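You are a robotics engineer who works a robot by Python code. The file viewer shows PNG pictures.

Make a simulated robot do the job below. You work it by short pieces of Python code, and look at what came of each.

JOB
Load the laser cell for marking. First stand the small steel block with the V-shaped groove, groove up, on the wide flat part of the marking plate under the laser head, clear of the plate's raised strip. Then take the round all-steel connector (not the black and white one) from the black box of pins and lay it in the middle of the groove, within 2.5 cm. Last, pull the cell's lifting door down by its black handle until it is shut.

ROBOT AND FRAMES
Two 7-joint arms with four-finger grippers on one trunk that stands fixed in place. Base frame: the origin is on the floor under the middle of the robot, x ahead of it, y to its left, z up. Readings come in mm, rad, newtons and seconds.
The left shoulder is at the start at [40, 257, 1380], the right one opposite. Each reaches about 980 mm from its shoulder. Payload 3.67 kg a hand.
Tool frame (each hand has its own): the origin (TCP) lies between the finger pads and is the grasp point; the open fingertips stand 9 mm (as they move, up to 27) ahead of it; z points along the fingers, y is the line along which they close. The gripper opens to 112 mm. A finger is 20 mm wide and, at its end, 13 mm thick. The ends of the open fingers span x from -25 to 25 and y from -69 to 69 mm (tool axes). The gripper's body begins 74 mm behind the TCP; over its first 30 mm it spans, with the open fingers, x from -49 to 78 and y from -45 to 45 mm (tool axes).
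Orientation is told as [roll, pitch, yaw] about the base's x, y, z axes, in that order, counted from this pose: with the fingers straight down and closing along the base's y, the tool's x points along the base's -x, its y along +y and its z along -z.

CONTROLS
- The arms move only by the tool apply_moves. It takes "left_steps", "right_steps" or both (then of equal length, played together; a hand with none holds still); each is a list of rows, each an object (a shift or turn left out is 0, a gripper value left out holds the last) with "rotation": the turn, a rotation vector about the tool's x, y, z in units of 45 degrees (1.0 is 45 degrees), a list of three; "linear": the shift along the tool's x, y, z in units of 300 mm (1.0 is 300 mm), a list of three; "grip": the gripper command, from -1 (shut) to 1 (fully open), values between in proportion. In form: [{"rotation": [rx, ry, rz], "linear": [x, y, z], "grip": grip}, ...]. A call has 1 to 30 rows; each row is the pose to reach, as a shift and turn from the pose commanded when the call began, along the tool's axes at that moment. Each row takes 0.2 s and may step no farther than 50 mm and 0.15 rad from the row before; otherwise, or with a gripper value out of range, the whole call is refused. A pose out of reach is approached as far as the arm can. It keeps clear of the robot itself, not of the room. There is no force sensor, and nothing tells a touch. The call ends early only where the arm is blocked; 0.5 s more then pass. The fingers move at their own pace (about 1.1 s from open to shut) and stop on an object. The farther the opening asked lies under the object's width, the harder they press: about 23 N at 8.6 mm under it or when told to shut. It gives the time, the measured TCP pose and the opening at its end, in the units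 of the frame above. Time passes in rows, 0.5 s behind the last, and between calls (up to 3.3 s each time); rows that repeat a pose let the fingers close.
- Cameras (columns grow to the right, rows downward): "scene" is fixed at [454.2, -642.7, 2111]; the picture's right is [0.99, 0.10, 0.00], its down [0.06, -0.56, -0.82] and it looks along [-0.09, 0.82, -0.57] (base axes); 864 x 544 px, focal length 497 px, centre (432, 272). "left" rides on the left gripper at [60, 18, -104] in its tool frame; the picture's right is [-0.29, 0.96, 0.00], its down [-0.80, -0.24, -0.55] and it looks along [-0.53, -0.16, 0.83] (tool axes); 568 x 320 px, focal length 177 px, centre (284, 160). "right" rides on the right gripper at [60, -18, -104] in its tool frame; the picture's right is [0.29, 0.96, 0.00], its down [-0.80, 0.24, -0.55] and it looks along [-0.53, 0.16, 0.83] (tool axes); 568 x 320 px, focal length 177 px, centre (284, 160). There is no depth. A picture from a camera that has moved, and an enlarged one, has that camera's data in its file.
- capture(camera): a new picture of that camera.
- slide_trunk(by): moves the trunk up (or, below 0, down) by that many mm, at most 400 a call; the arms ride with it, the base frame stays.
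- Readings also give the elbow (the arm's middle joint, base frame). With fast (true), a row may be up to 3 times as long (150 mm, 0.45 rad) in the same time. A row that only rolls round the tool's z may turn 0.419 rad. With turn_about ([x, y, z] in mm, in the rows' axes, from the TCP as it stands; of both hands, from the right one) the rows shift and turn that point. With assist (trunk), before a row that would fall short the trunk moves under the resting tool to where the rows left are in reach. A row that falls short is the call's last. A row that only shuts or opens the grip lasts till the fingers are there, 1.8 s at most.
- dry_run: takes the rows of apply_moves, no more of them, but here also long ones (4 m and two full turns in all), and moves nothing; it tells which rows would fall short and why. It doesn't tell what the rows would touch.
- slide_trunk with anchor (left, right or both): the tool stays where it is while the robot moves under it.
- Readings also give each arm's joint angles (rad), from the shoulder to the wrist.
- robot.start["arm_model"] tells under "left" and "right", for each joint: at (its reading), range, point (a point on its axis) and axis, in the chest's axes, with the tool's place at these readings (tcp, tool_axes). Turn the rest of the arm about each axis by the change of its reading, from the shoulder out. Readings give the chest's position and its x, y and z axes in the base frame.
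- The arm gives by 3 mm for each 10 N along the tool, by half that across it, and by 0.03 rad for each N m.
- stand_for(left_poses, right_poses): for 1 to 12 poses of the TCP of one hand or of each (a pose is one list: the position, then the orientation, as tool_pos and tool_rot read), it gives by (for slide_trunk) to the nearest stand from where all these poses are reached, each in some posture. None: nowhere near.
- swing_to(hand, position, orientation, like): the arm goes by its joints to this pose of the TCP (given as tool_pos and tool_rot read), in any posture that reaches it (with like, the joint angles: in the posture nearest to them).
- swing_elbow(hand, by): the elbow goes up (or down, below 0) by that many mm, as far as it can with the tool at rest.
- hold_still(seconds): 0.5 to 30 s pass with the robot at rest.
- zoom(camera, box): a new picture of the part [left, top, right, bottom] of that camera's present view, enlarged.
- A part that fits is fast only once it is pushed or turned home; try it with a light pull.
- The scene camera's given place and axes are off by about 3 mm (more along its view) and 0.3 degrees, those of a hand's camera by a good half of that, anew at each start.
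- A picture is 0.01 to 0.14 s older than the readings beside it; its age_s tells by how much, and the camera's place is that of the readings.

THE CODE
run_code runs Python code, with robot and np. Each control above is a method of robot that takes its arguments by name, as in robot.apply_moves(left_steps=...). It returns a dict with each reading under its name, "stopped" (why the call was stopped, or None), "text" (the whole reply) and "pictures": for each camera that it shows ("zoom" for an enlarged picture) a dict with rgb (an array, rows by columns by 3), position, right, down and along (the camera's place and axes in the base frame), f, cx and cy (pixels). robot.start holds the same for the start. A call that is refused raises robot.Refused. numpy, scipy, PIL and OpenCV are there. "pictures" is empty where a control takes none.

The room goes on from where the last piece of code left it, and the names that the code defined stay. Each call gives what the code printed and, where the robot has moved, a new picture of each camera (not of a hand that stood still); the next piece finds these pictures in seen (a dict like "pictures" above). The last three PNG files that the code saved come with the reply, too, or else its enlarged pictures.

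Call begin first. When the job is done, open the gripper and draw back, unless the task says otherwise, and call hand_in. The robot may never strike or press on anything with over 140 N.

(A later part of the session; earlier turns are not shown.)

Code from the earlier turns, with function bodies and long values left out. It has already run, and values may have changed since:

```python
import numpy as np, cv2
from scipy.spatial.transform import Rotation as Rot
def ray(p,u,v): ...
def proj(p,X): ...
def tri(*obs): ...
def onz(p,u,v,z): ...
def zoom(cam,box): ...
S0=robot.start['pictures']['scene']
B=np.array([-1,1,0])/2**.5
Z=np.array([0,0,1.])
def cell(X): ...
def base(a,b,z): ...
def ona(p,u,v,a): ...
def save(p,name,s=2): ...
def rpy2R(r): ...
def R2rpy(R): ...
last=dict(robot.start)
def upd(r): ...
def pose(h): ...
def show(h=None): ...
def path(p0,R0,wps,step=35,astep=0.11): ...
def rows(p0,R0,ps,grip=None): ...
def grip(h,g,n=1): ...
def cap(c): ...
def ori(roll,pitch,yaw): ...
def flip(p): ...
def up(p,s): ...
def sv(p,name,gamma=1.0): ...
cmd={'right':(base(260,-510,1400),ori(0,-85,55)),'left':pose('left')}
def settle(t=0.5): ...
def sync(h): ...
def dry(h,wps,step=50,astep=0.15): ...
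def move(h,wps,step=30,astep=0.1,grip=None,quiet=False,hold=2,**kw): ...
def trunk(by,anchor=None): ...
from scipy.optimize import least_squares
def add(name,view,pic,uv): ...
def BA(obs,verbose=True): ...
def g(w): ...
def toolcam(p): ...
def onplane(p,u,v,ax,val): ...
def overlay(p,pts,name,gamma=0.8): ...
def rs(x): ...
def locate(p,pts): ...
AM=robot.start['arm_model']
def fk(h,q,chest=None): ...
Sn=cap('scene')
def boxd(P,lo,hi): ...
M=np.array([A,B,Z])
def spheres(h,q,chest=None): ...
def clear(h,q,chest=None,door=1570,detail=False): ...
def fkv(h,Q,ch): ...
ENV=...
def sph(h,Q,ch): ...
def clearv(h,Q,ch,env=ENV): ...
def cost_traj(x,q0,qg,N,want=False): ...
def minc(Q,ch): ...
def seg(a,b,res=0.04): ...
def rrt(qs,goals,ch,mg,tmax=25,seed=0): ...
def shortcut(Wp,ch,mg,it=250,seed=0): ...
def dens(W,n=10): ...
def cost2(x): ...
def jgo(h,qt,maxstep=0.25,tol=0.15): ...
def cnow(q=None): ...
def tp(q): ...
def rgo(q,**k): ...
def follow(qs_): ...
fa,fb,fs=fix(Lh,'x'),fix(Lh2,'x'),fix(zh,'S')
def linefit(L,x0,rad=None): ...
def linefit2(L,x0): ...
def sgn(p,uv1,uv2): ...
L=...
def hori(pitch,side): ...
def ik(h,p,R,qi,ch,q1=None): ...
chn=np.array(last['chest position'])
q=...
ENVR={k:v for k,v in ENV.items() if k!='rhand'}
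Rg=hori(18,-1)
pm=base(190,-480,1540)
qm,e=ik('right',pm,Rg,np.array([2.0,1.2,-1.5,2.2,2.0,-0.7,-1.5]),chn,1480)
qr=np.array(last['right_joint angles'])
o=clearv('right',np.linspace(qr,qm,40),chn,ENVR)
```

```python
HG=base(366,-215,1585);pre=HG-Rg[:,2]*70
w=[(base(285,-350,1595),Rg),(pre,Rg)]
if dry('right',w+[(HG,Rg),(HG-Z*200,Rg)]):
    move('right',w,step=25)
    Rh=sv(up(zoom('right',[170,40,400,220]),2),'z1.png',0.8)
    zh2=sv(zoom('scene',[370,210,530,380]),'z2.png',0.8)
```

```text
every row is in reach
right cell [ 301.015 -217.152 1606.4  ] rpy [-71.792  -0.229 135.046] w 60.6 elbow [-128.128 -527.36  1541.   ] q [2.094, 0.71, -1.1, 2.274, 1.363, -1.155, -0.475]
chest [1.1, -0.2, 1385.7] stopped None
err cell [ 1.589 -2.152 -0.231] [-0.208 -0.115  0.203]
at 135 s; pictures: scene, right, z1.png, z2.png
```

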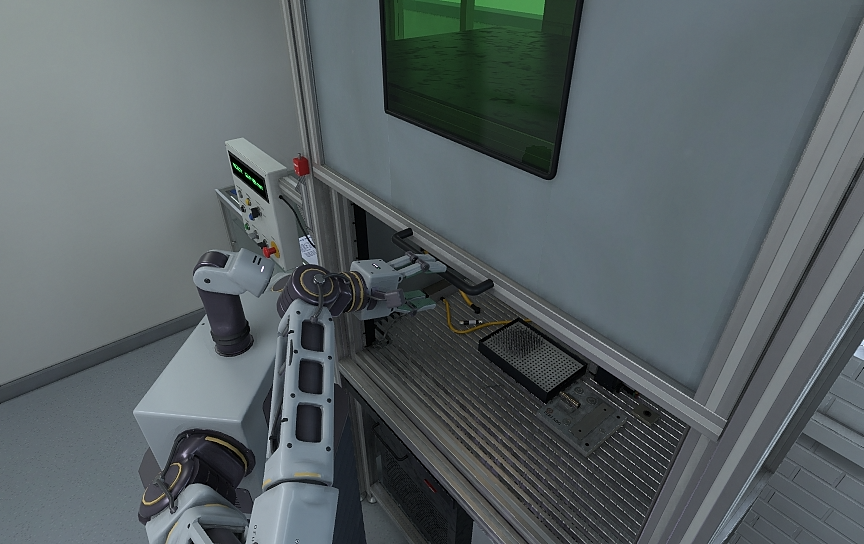

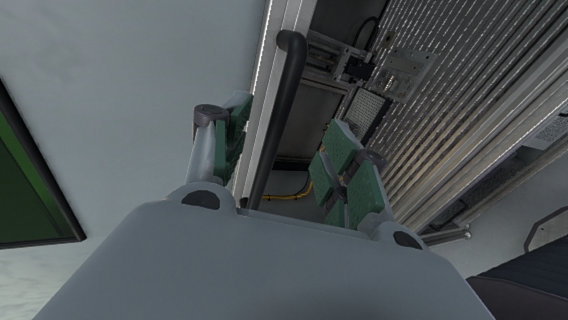

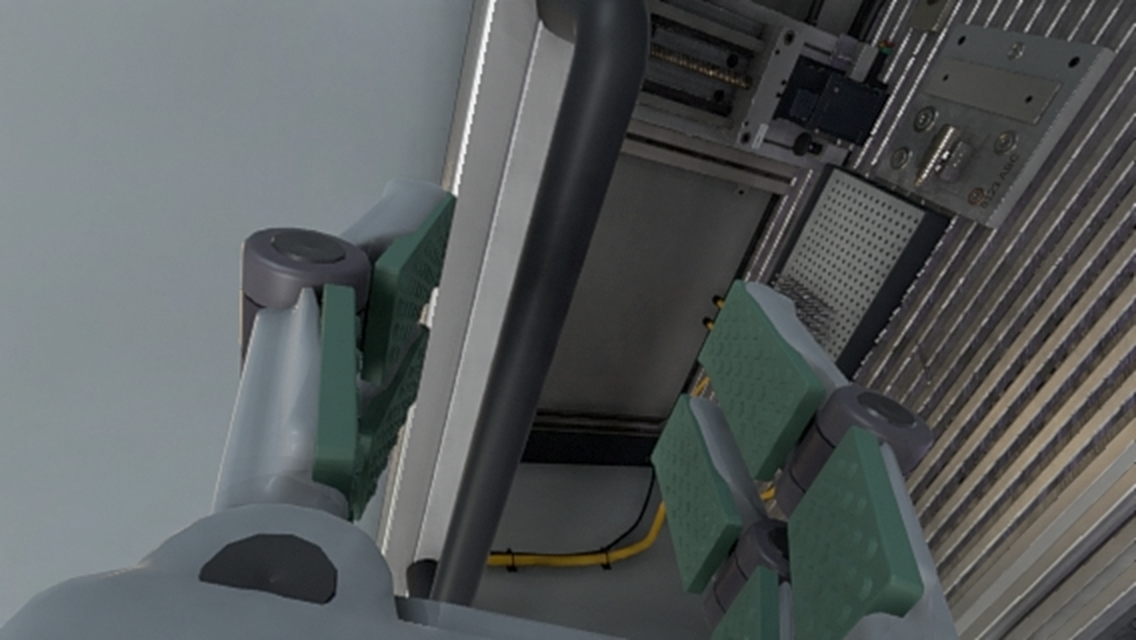

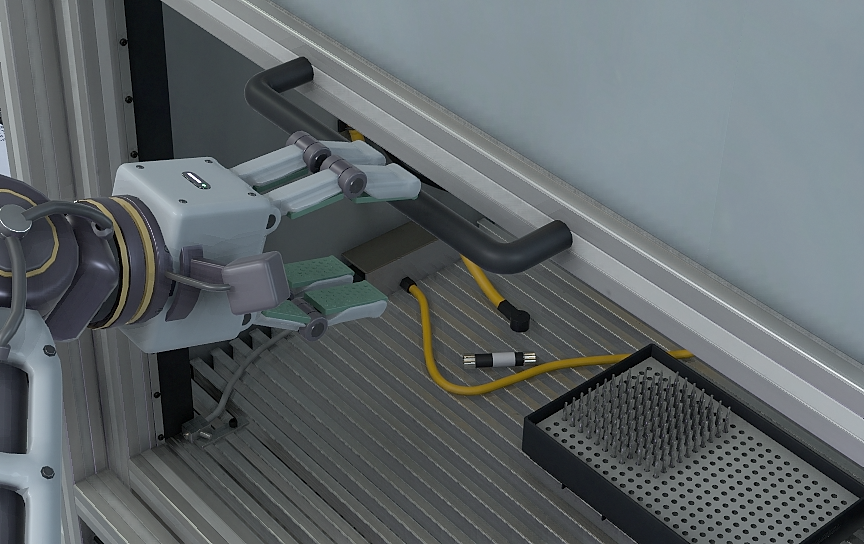

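```python
e1=[(573,60),(432,595)];e2=[(640,90),(474,603)];s_=sgn(Rh,e1[0],e2[0])
LR=[(Rh,*uv,s_) for uv in e1]+[(Rh,*uv,-s_) for uv in e2]
print(linefit2(L+LR,[365,1590,10]));print(linefit2(LR+[l for l in L if l[0] is not fs],[365,1590,10]))
x,_=linefit2(L+LR+LR,[365,1590,10]);p,R=pose('right');print('in tool',R.T@(base(x[0],-215,x[1])-p))
```

```text
(array([ 369.784, 1585.472,    8.678]), array([-2.5, -1.9, -1.9, -2.4,  0.9,  0.8,  0.7,  0.9,  1.5,  1.2, -1.1, -0.2, -1. , -0. , -0.5, -0.2, -0. ,  0.1,  0. ]))
(array([ 369.728, 1585.263,    8.655]), array([-0.8, -0.4, -0.2, -0.1, -2.3, -1.7, -1.7, -2.2,  1. ,  1. ,  0.9,  1. ,  1.6,  1.3,  0. ]))
in tool [-2.014 -1.687 71.754]
at 135 s; pictures: none, as the robot has not moved
```

```python
grip('right',g(50),1)
HG=base(363.5,-215,1586.8)
move('right',[(HG,Rg)],step=12)
grip('right',g(28),1)
grip('right',-1,3);show('right')
Rh2=sv(up(zoom('right',[170,40,400,220]),2),'z1.png',0.8)
zh3=sv(zoom('scene',[370,210,530,320]),'z2.png',0.8)
```

```text
right width 49.2 None
right cell [ 363.877 -215.809 1587.5  ] rpy [-71.792  -0.229 135.046] w 49.2 elbow [ -83.439 -520.572 1539.1  ] q [2.051, 0.585, -1.194, 2.176, 1.216, -1.114, -0.459]
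chest [1.1, 0.1, 1385.7] stopped None
err cell [ 0.377 -0.809  0.7  ] [-0.208 -0.115  0.203]
right width 28.1 None
right width 16.9 None
right cell [ 365.857 -216.799 1588.9  ] rpy [-72.25    0.    135.161] w 16.9 elbow [ -83.651 -519.936 1543.4  ] q [2.053, 0.583, -1.194, 2.175, 1.208, -1.112, -0.459]
chest [2.2, 1.8, 1384.4] stopped None
at 140 s; pictures: scene, right, z1.png, z2.png
```

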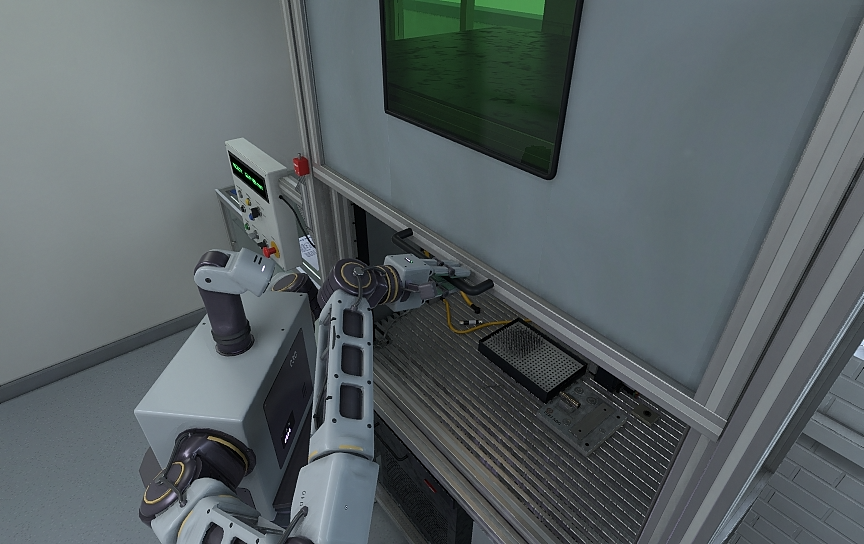

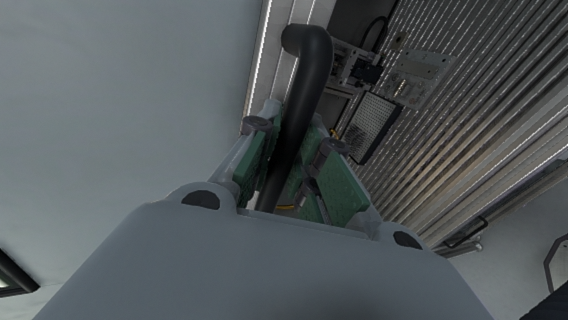

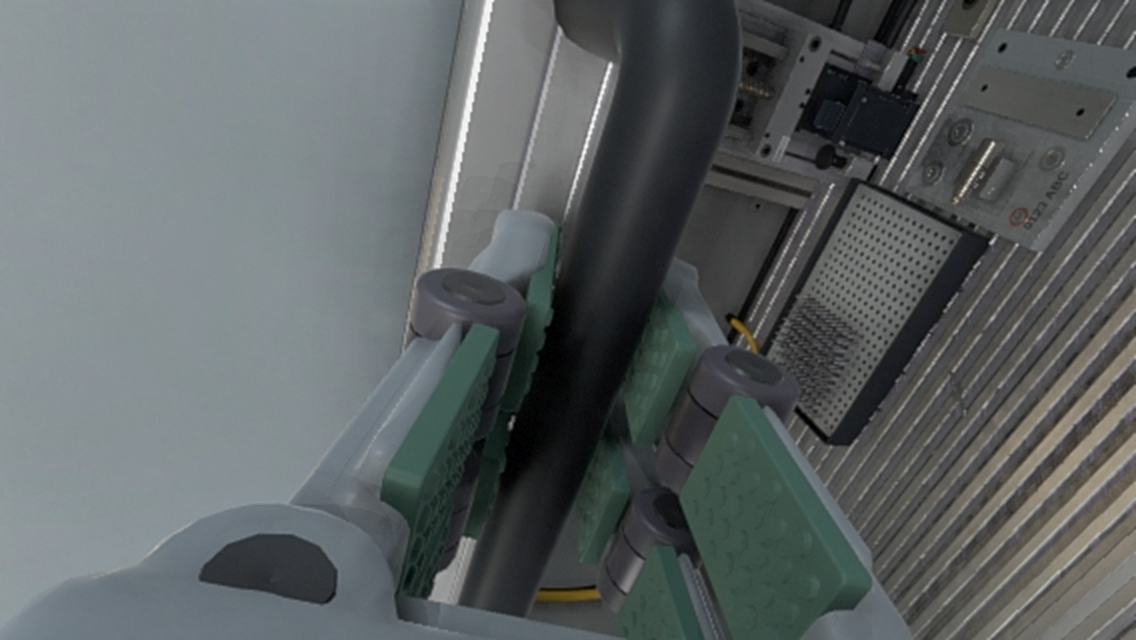

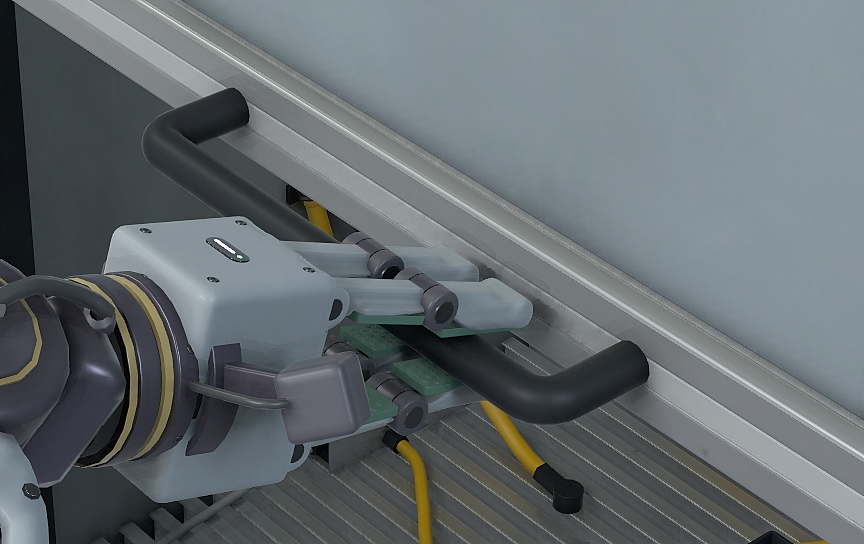

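```python
move('right',[(HG-Z*15,Rg)],step=4)
move('right',[(HG-Z*40,Rg)],step=6)
Rh3=sv(up(zoom('right',[170,40,400,220]),2),'z1.png',0.8)
zh4=sv(zoom('scene',[370,210,530,320]),'z2.png',0.8)
```

```text
right cell [ 366.14  -216.092 1576.7  ] rpy [-72.536  -0.057 135.046] w 16.9 elbow [ -81.671 -519.37  1532.3  ] q [2.033, 0.588, -1.206, 2.201, 1.173, -1.107, -0.436]
chest [1.9, 1.4, 1384.4] stopped None
err cell [ 2.64  -1.092  4.9  ] [ 0.536 -0.061  0.041]
right cell [ 365.433 -216.375 1551.9  ] rpy [-72.536  -0.057 135.046] w 16.9 elbow [ -81.105 -523.471 1526.6  ] q [2.016, 0.607, -1.244, 2.251, 1.117, -1.087, -0.389]
chest [2.2, 1.9, 1383.9] stopped None
err cell [ 1.933 -1.375  5.1  ] [ 0.536 -0.061  0.041]
at 142 s; pictures: scene, right, z1.png, z2.png
```

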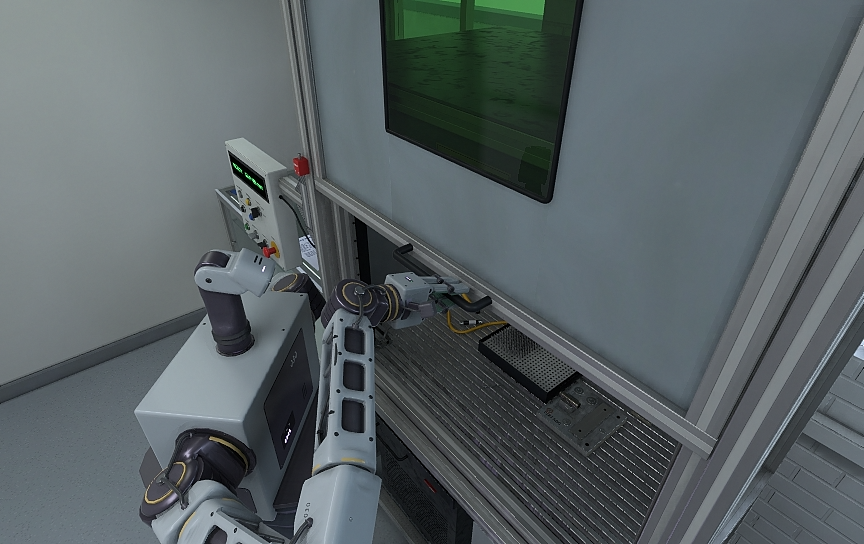

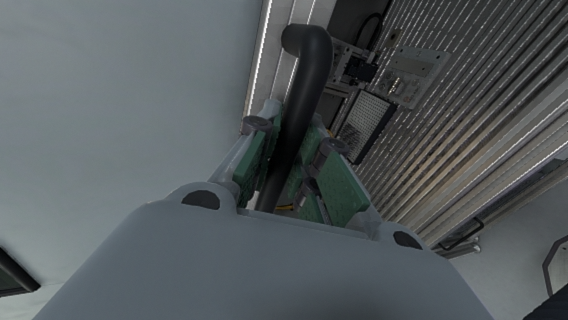

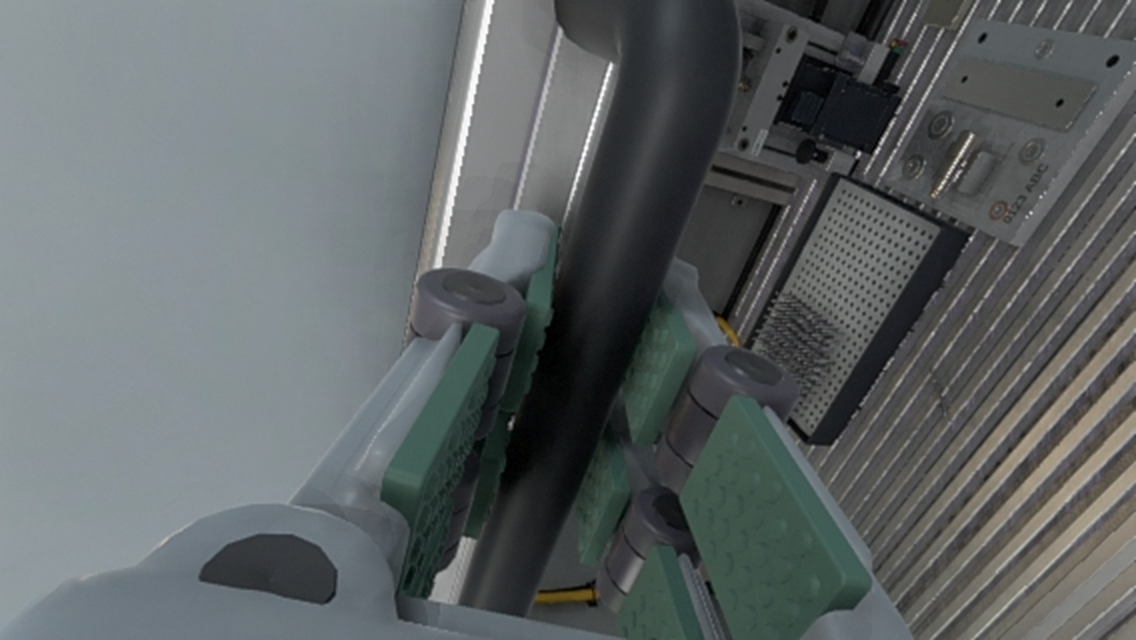

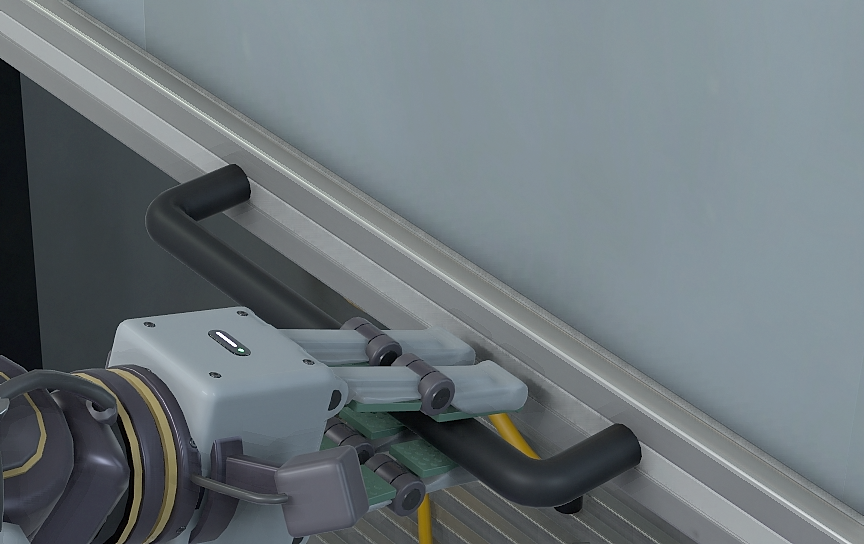

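```python
zfin=sv(zoom('scene',[530,375,640,460]),'z1.png',0.7)
for by in(-60,-120):
    r=trunk(by)
    if r['stopped']:break
Rh4=sv(up(zoom('right',[170,40,400,220]),2),'z2.png',0.8)
```

```text
None
left cell [230.305 202.728 909.5  ] rpy [-142.495  -44.519  117.514] w 30.4 elbow [ 154.291  466.69  1172.8  ] q [-1.14, 0.574, -0.333, 1.55, 0.281, 1.878, 0.342]
right cell [ 365.716 -214.819 1488.1  ] rpy [-72.307   0.057 135.046] w 16.9 elbow [ -86.126 -528.492 1467.2  ] q [2.016, 0.606, -1.248, 2.257, 1.115, -1.091, -0.387]
chest [3.1, 2.6, 1324.7] stopped None
None
left cell [228.961 200.96  788.3  ] rpy [-142.609  -44.519  117.514] w 30.4 elbow [ 153.584  465.842 1053.   ] q [-1.14, 0.576, -0.335, 1.552, 0.281, 1.878, 0.34]
right cell [ 365.503 -215.597 1369.1  ] rpy [-72.307   0.057 135.046] w 16.9 elbow [ -83.297 -527.643 1344.4  ] q [2.014, 0.606, -1.244, 2.253, 1.119, -1.093, -0.391]
chest [1.7, 2.5, 1204.3] stopped None
at 147 s; pictures: scene, right, left, z1.png, z2.png
```

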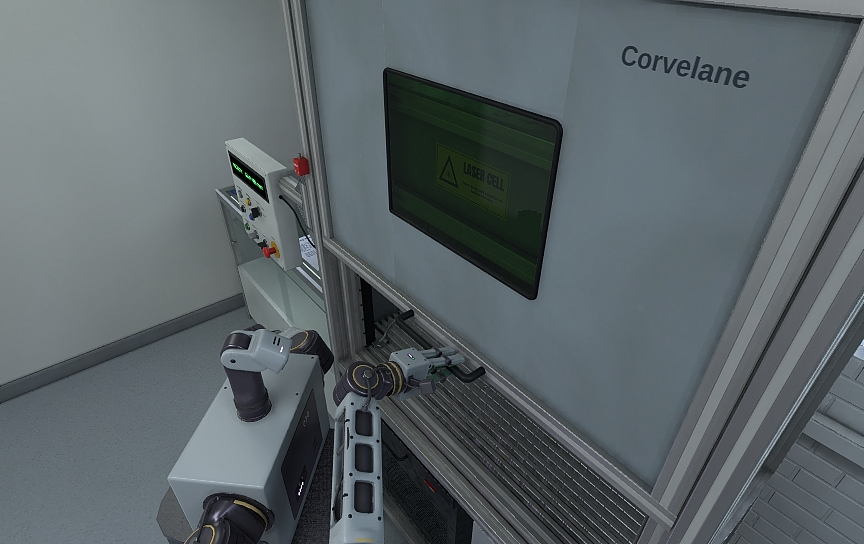

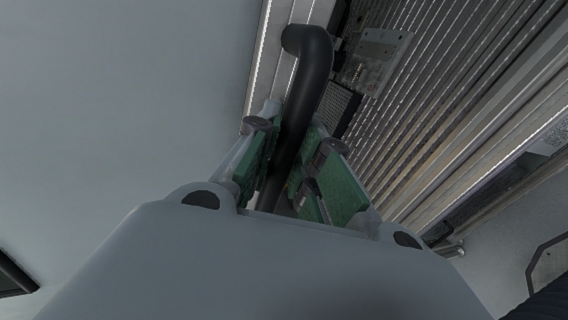

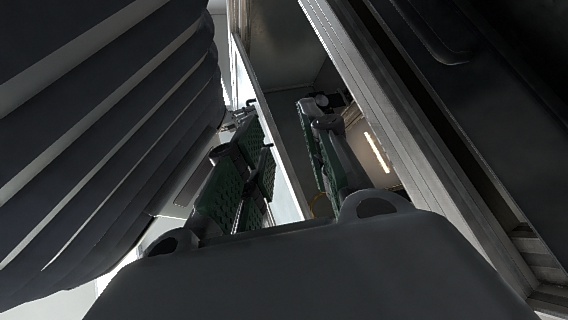

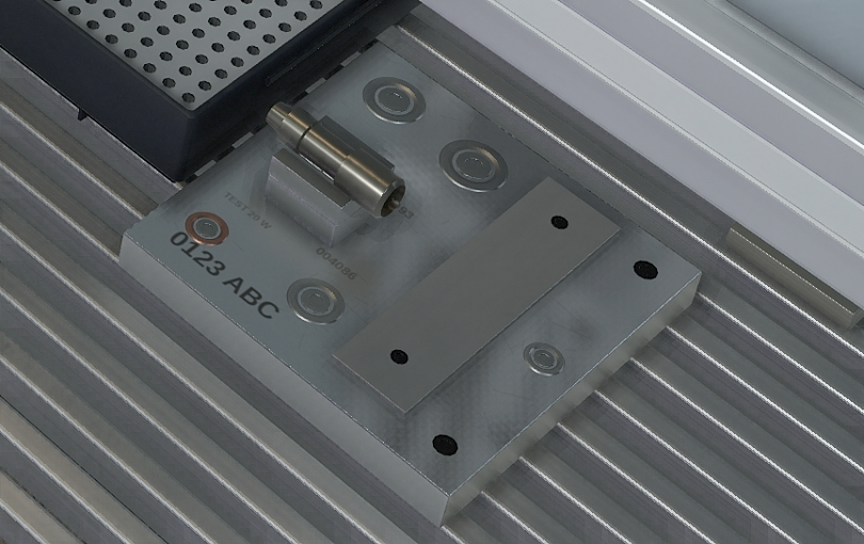

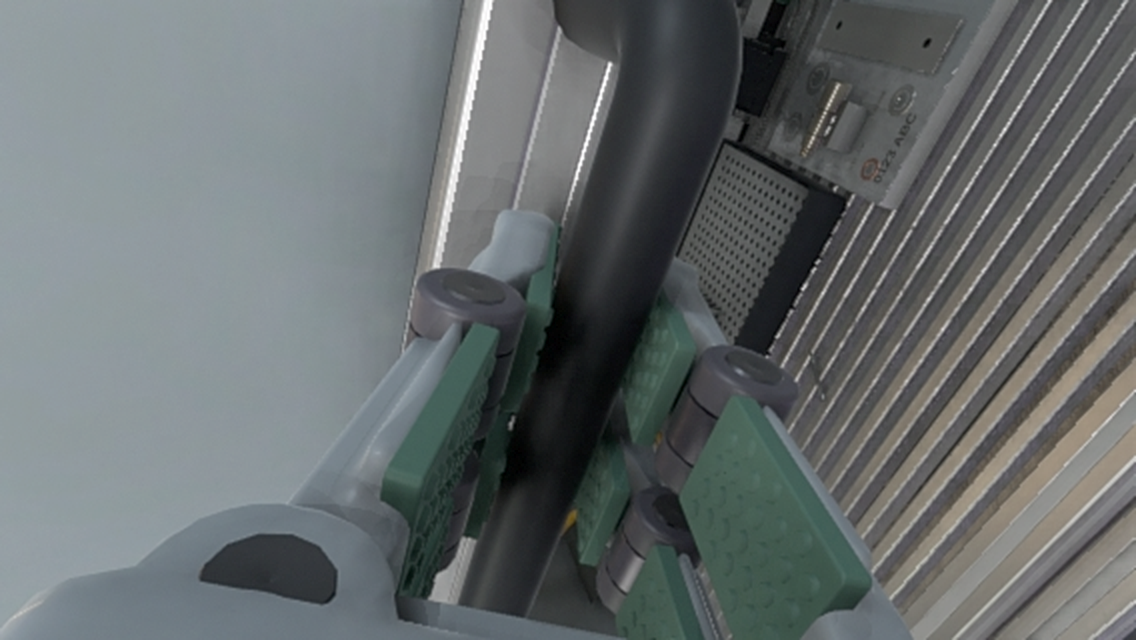

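```python
for by in(-150,-120):
    r=trunk(by)
    if r['stopped']:break
print(r['text'])
Rh5=sv(up(zoom('right',[230,0,520,220]),2),'z2.png',0.8)
```

```text
None
left cell [229.385 201.808 639.7  ] rpy [-142.495  -44.519  117.628] w 30.4 elbow [151.25  467.327 900.4  ] q [-1.133, 0.571, -0.335, 1.541, 0.281, 1.88, 0.344]
right cell [ 366.776 -215.173 1220.4  ] rpy [-72.307   0.057 135.046] w 16.9 elbow [ -84.004 -525.38  1196.5  ] q [2.012, 0.606, -1.246, 2.255, 1.114, -1.089, -0.387]
chest [2.0, 0.8, 1057.6] stopped None
None
left cell [229.81  201.525 519.6  ] rpy [-142.552  -44.576  117.686] w 30.4 elbow [150.826 462.66  781.2  ] q [-1.133, 0.574, -0.337, 1.543, 0.281, 1.88, 0.342]
right cell [ 366.069 -214.324 1098.2  ] rpy [-72.193   0.057 135.046] w 16.9 elbow [ -83.226 -529.269 1077.   ] q [2.014, 0.606, -1.25, 2.255, 1.114, -1.089, -0.387]
chest [2.7, 1.5, 935.7] stopped None
time: 151.9
left_tool_pos: [19.9, 305.1, 519.9]
left_tool_rot: [-2.488, -0.778, 2.054]
left_grip_width: 30.4
left_joint angles: [-1.134, 0.574, -0.337, 1.545, 0.281, 1.88, 0.34]
left_elbow: [-220.5, 433.8, 781.2]
right_tool_pos: [410.4, 107.3, 1098.2]
right_tool_rot: [-1.262, 0.001, 2.357]
right_grip_width: 16.9
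right_joint angles: [2.014, 0.606, -1.25, 2.255, 1.112, -1.089, -0.386]
right_elbow: [315.4, -433.1, 1077.0]
trunk travel left (down, up): [-56.0, 458.0]
chest position: [2.7, 1.5, 935.7]
chest axes: [[1.0, 0.0, -0.0019], [0.0, 1.0, -0.0015], [0.0019, 0.0015, 1.0]]
at 152 s; pictures: scene, right, left, z2.png
```

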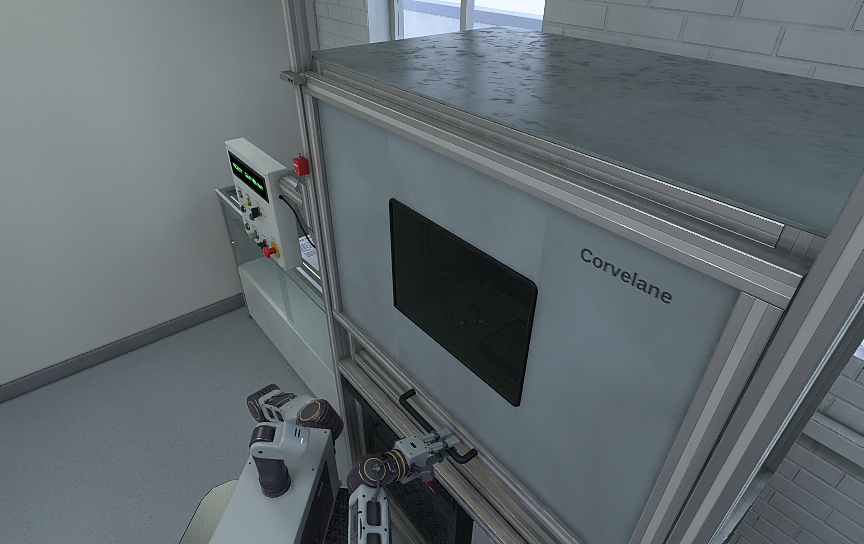

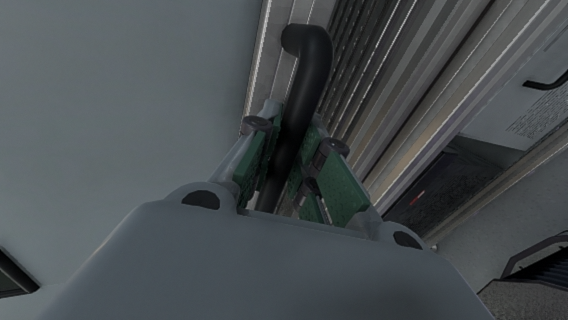

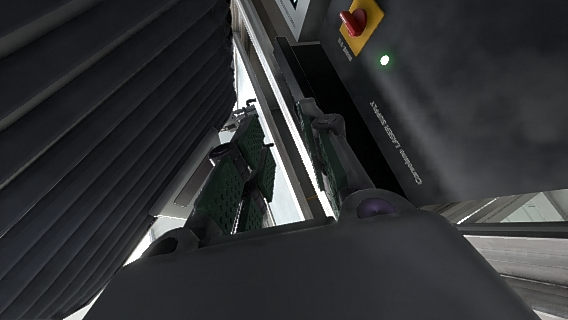

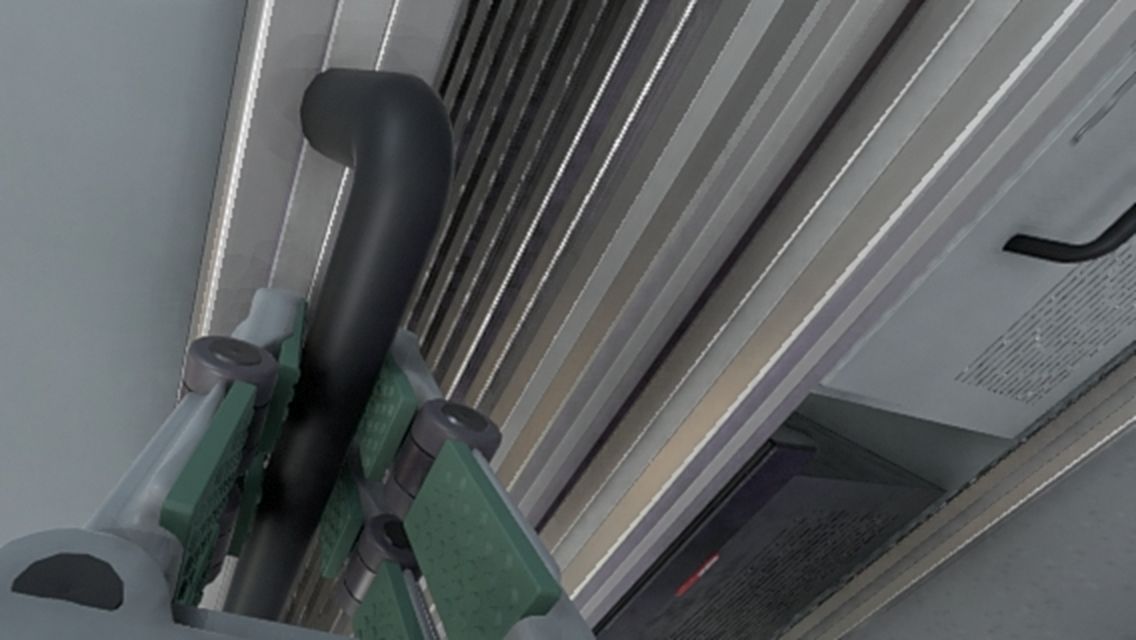

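```python
trunk(-40)
p,R=cmd['right']
if dry('right',[(p-Z*175,None)]):
    move('right',[(p-Z*100,None)],step=12)
Rh6=sv(up(zoom('right',[230,0,520,220]),2),'z1.png',0.8)
zs6=sv(zoom('scene',[320,330,520,544]),'z2.png',0.7)
```

```text
None
left cell [228.466 201.455 479.7  ] rpy [-142.609  -44.519  117.571] w 30.4 elbow [154.008 462.448 742.6  ] q [-1.133, 0.572, -0.335, 1.541, 0.281, 1.88, 0.344]
right cell [ 365.786 -216.163 1059.1  ] rpy [-72.307   0.057 135.046] w 16.9 elbow [ -80.822 -525.734 1038.3  ] q [2.011, 0.606, -1.25, 2.255, 1.11, -1.089, -0.387]
chest [1.8, 2.0, 896.7] stopped None
every row is in reach
right cell [ 366.281 -215.668  961.3  ] rpy [-72.651   0.    134.932] w 16.9 elbow [ -80.964 -541.715  993.1  ] q [1.88, 0.63, -1.382, 2.405, 0.819, -1.075, -0.237]
chest [1.2, 0.8, 894.7] stopped None
err cell [0.495 0.495 2.2  ] [0.344 0.092 0.089]
at 156 s; pictures: scene, right, left, z1.png, z2.png
```

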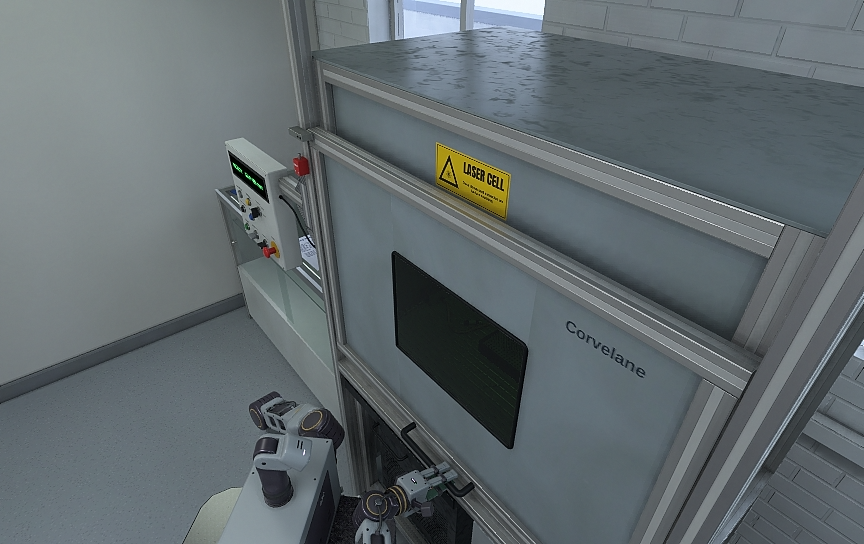

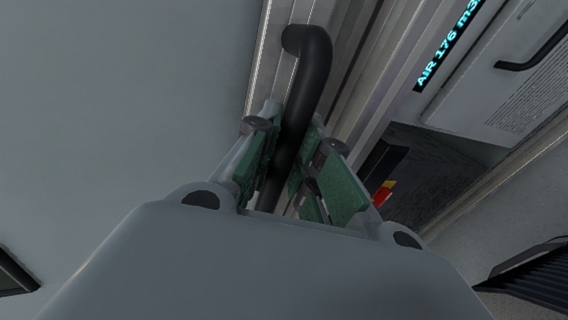

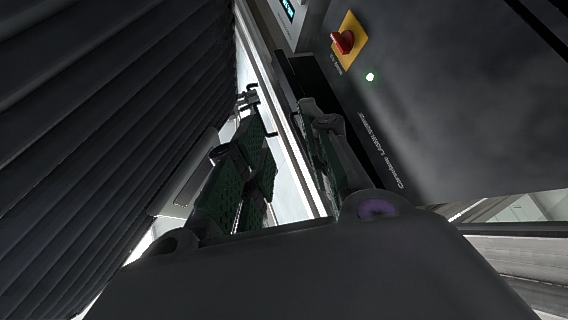

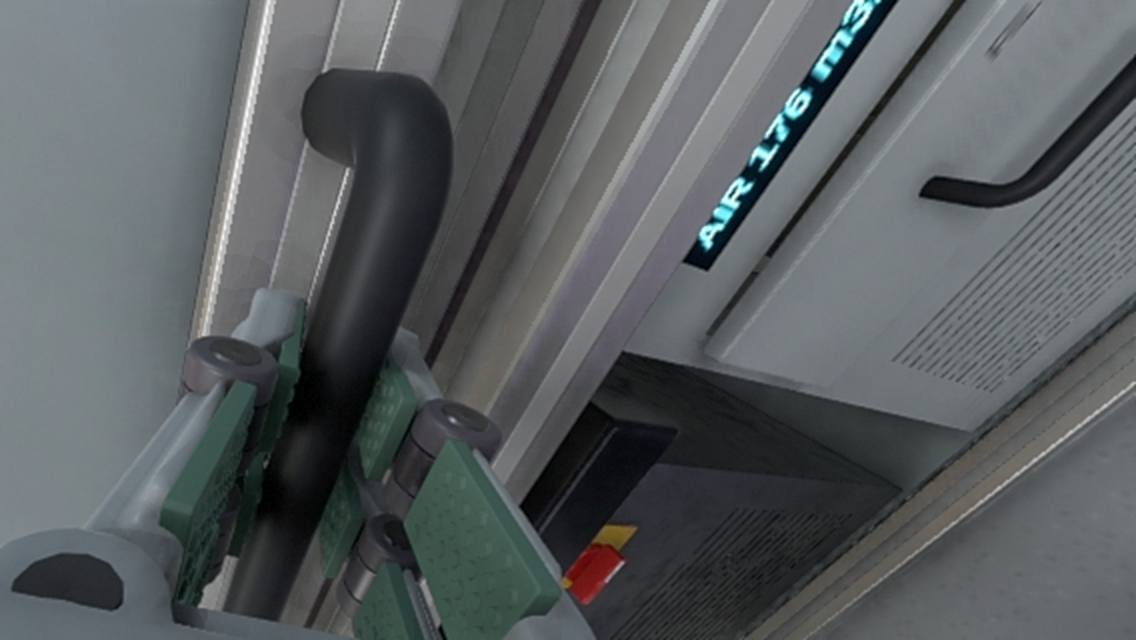

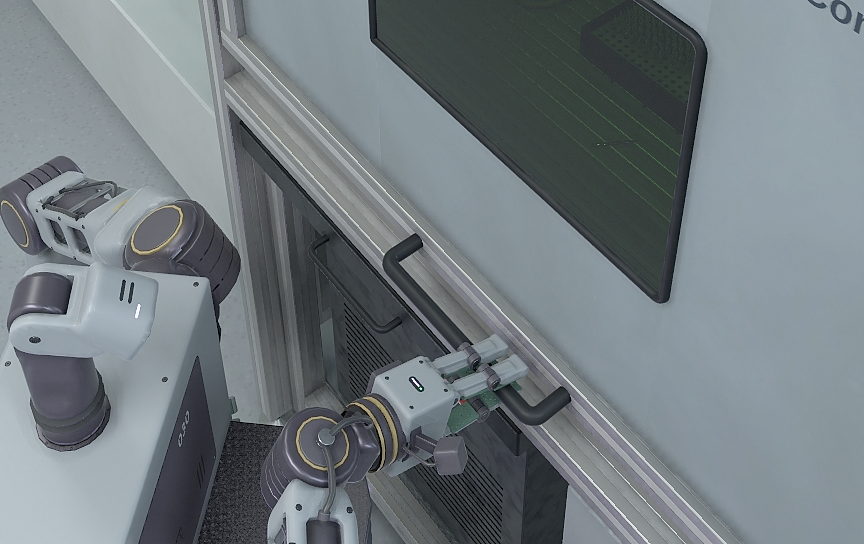

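```python
p,R=cmd['right'];pd=p.copy()
def stepdown(d,step=4):
    global pd
    pd=pd-Z*d;ok=move('right',[(pd,None)],step=step,quiet=True,hold=2);pp,RR=pose('right')
    tilt=np.degrees(Rot.from_matrix(R.T@RR).as_rotvec())
    print('cmd',round(pd[2],1),'read',cell(pp),'lag',round(pp[2]-pd[2],1),'tilt',tilt.round(2),'w',last['right_grip_width'],'q4',last['right_joint angles'][3],ok)
    return ok,pp[2]-pd[2]
stepdown(35,8)
for i in range(8):
    ok,lag=stepdown(5,2.5)
    if not ok or lag>5.5:break
Rh7=sv(up(zoom('right',[230,0,520,220]),2),'z1.png',0.8)
zs7=sv(zoom('scene',[320,330,400,400]),'z2.png',0.7)
zs8=sv(zoom('scene',[215,120,345,215]),'z3.png',0.8)
```

```text
cmd 924.1 read [ 365.574 -214.395  925.9  ] lag 1.8 tilt [0.34 0.09 0.09] w 16.9 q4 2.442 True
cmd 919.1 read [ 367.201 -216.021  922.   ] lag 2.9 tilt [0.23 0.09 0.09] w 16.9 q4 2.445 True
cmd 914.1 read [ 366.776 -216.163  917.7  ] lag 3.6 tilt [0.23 0.09 0.09] w 16.9 q4 2.449 True
cmd 909.1 read [ 364.938 -215.314  912.9  ] lag 3.8 tilt [0.23 0.09 0.09] w 16.9 q4 2.454 True
cmd 904.1 read [ 365.928 -215.314  907.1  ] lag 3.0 tilt [0.23 0.09 0.09] w 16.9 q4 2.457 True
cmd 899.1 read [ 365.433 -215.809  902.9  ] lag 3.8 tilt [0.23 0.09 0.09] w 16.9 q4 2.463 True
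cmd 894.1 read [ 365.574 -215.243  900.   ] lag 5.9 tilt [ 0.34  0.13 -0.02] w 16.9 q4 2.463 True
at 163 s; pictures: scene, right, z1.png, z2.png, z3.png
```

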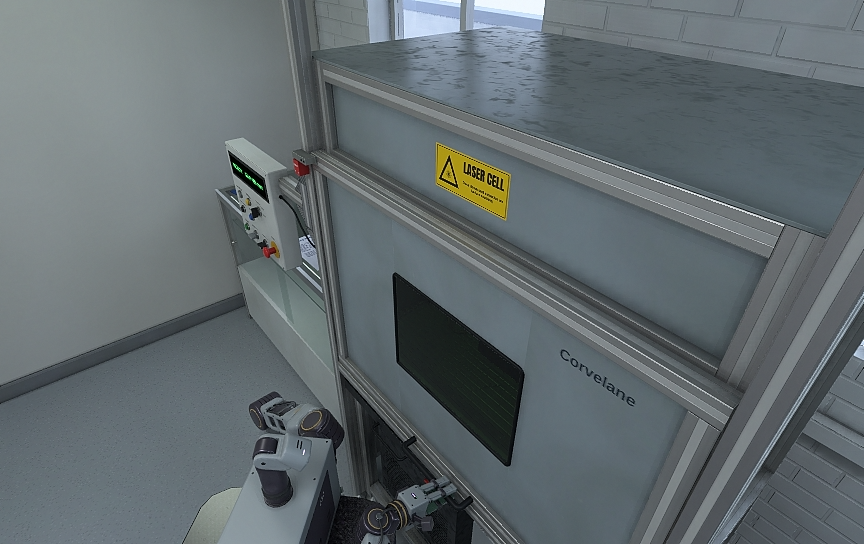

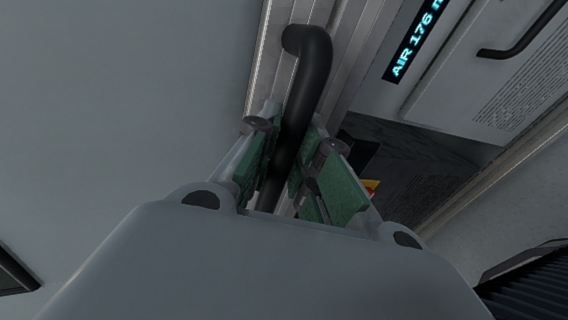

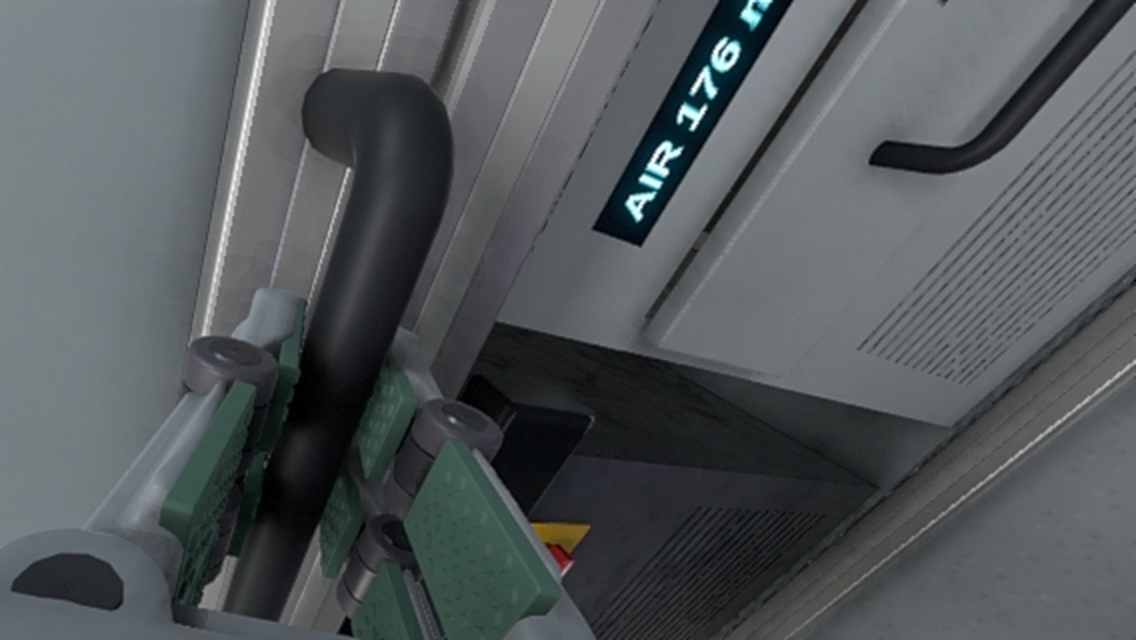

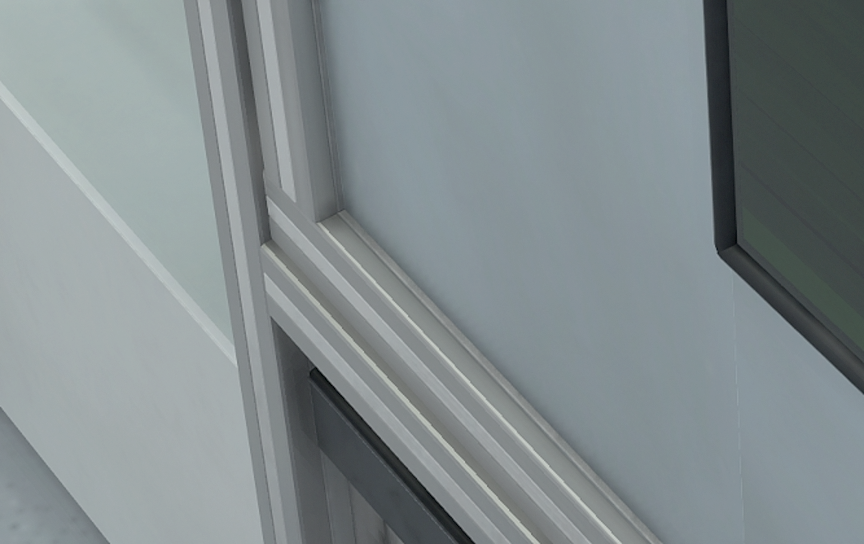

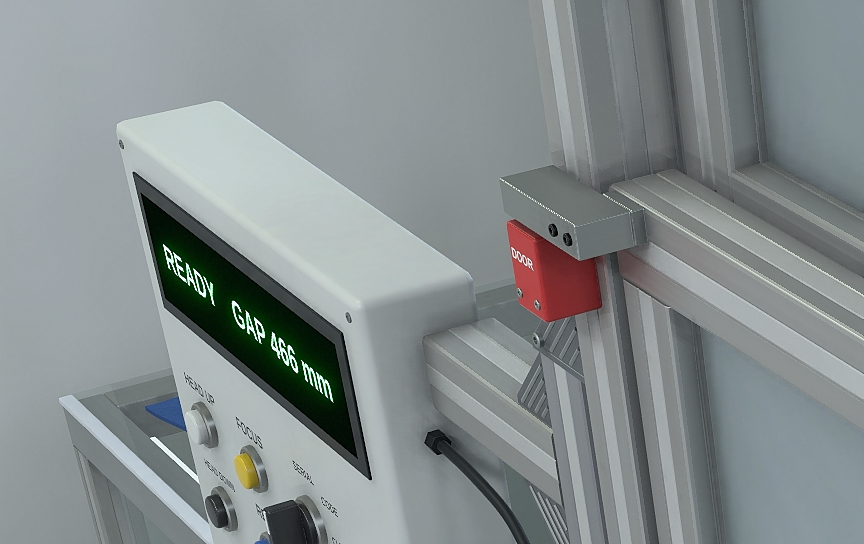

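```python
def shift(a,b,box):
    l,t,r_,bo=box;ga=cv2.cvtColor(a['rgb'],cv2.COLOR_RGB2GRAY)[t:bo,l:r_].astype(np.float32);gb=cv2.cvtColor(b['rgb'],cv2.COLOR_RGB2GRAY)[t:bo,l:r_].astype(np.float32)
    return np.round(cv2.phaseCorrelate(ga,gb,cv2.createHanningWindow(ga.shape[::-1],cv2.CV_32F))[0],2)
ta=zoom('scene',[545,335,655,420])
stepdown(3,1.5)
tb=zoom('scene',[545,335,655,420]);print('logo shift px',shift(ta,tb,(100,80,760,480)),'px per mm',ta['f']/900)
sv(zoom('scene',[215,120,345,215]),'z3.png',0.8);sv(zoom('scene',[320,330,400,400]),'z2.png',0.7);None
```

```text
cmd 891.1 read [ 365.574 -215.243  899.9  ] lag 8.8 tilt [ 0.57  0.18 -0.  ] w 16.9 q4 2.464 True
logo shift px [0.51 0.  ] px per mm 3.531222222222222
at 164 s; pictures: scene, z3.png, z2.png
```

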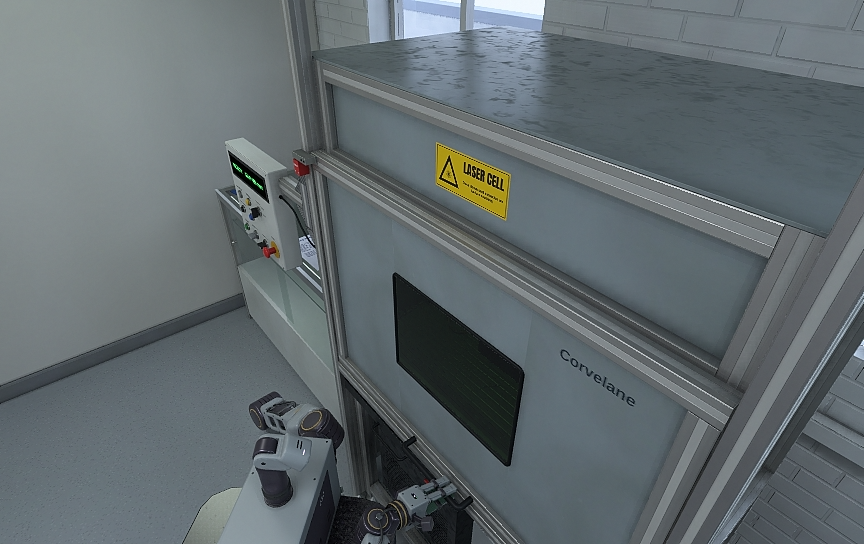

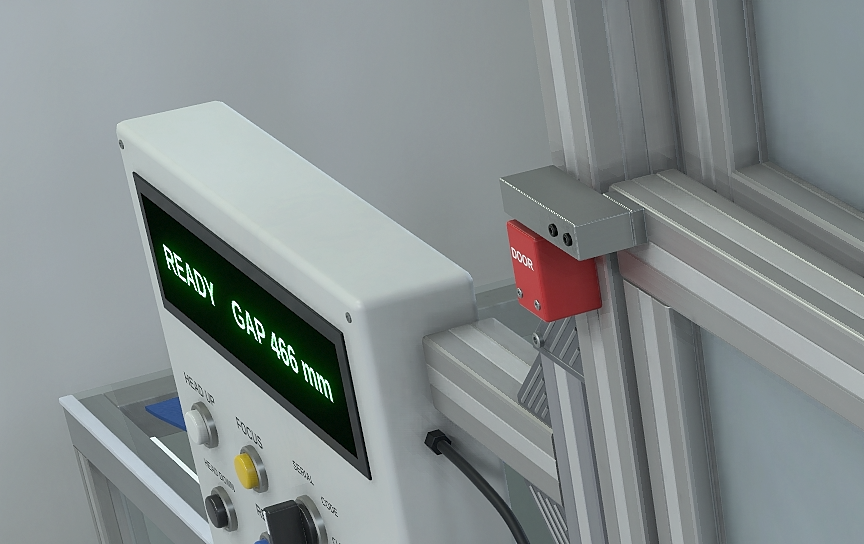

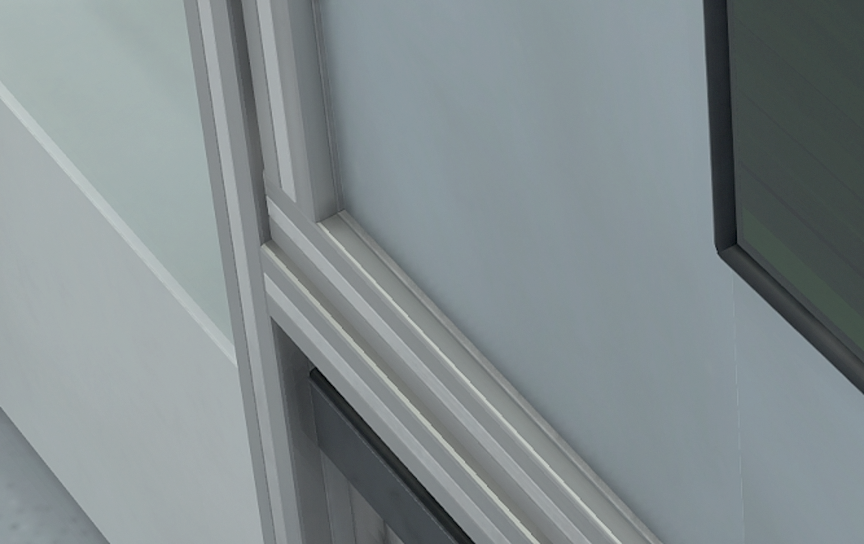

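```python
pd=pd+Z*6;move('right',[(pd,None)],step=3)
grip('right',g(48),2);show('right')
pp,RR=pose('right');off=cmd['right'][0]-pp
Hc=base(369.7,-215.3,898.5)
def wp(back,pitch,db=0):
    Rr_=hori(pitch,-1);return (Hc-Rr_[:,2]*back+B*db+off*0,Rr_)
w=[wp(18,21),wp(40,27,-5),wp(65,33,-15),(base(280,-330,990),hori(35,-1))]
if dry('right',w):
    move('right',w[:3],step=8,astep=0.04)
    move('right',w[3:],step=20)
settle(2)
tc=zoom('scene',[545,335,655,420]);print('logo shift px',shift(tb,tc,(100,80,760,480)))
sv(zoom('scene',[320,330,520,544]),'z2.png',0.7);sv(zoom('scene',[385,265,535,470]),'z3.png',0.45);None
```

```text
right cell [ 365.574 -215.243  900.   ] rpy [-72.766   0.115 134.874] w 16.9 elbow [ -70.286 -545.604  960.4  ] q [1.775, 0.63, -1.489, 2.463, 0.6, -1.079, -0.164]
chest [2.4, 1.2, 893.2] stopped None
err cell [-0.212  0.919  2.9  ] [ 0.458  0.181 -0.003]
right width 47.5 None
right cell [ 362.039 -214.819  895.   ] rpy [-71.906   0.115 134.989] w 47.5 elbow [ -70.286 -545.604  960.4  ] q [1.777, 0.63, -1.494, 2.471, 0.609, -1.087, -0.164]
chest [2.3, 0.7, 893.2] stopped None
every row is in reach
right cell [ 312.188 -227.901  932.9  ] rpy [-56.494  -0.057 135.046] w 47.5 elbow [-115.612 -544.826 1004.   ] q [1.932, 0.724, -1.328, 2.436, 1.244, -1.15, -0.426]
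chest [1.1, 1.2, 893.8] stopped None
err cell [-2.999  2.399 -1.002] [-0.506 -0.07   0.023]
right cell [ 275.135 -328.168  988.6  ] rpy [-54.947  -0.115 135.161] w 47.5 elbow [-210.506 -546.099  980.9  ] q [1.916, 1.005, -1.208, 2.351, 1.573, -1.126, -0.833]
chest [0.4, -0.2, 895.5] stopped None
err cell [-4.865  1.832 -1.4  ] [-0.054 -0.197  0.002]
logo shift px [ 0.49 -0.  ]
at 173 s; pictures: scene, right, z2.png, z3.png
```

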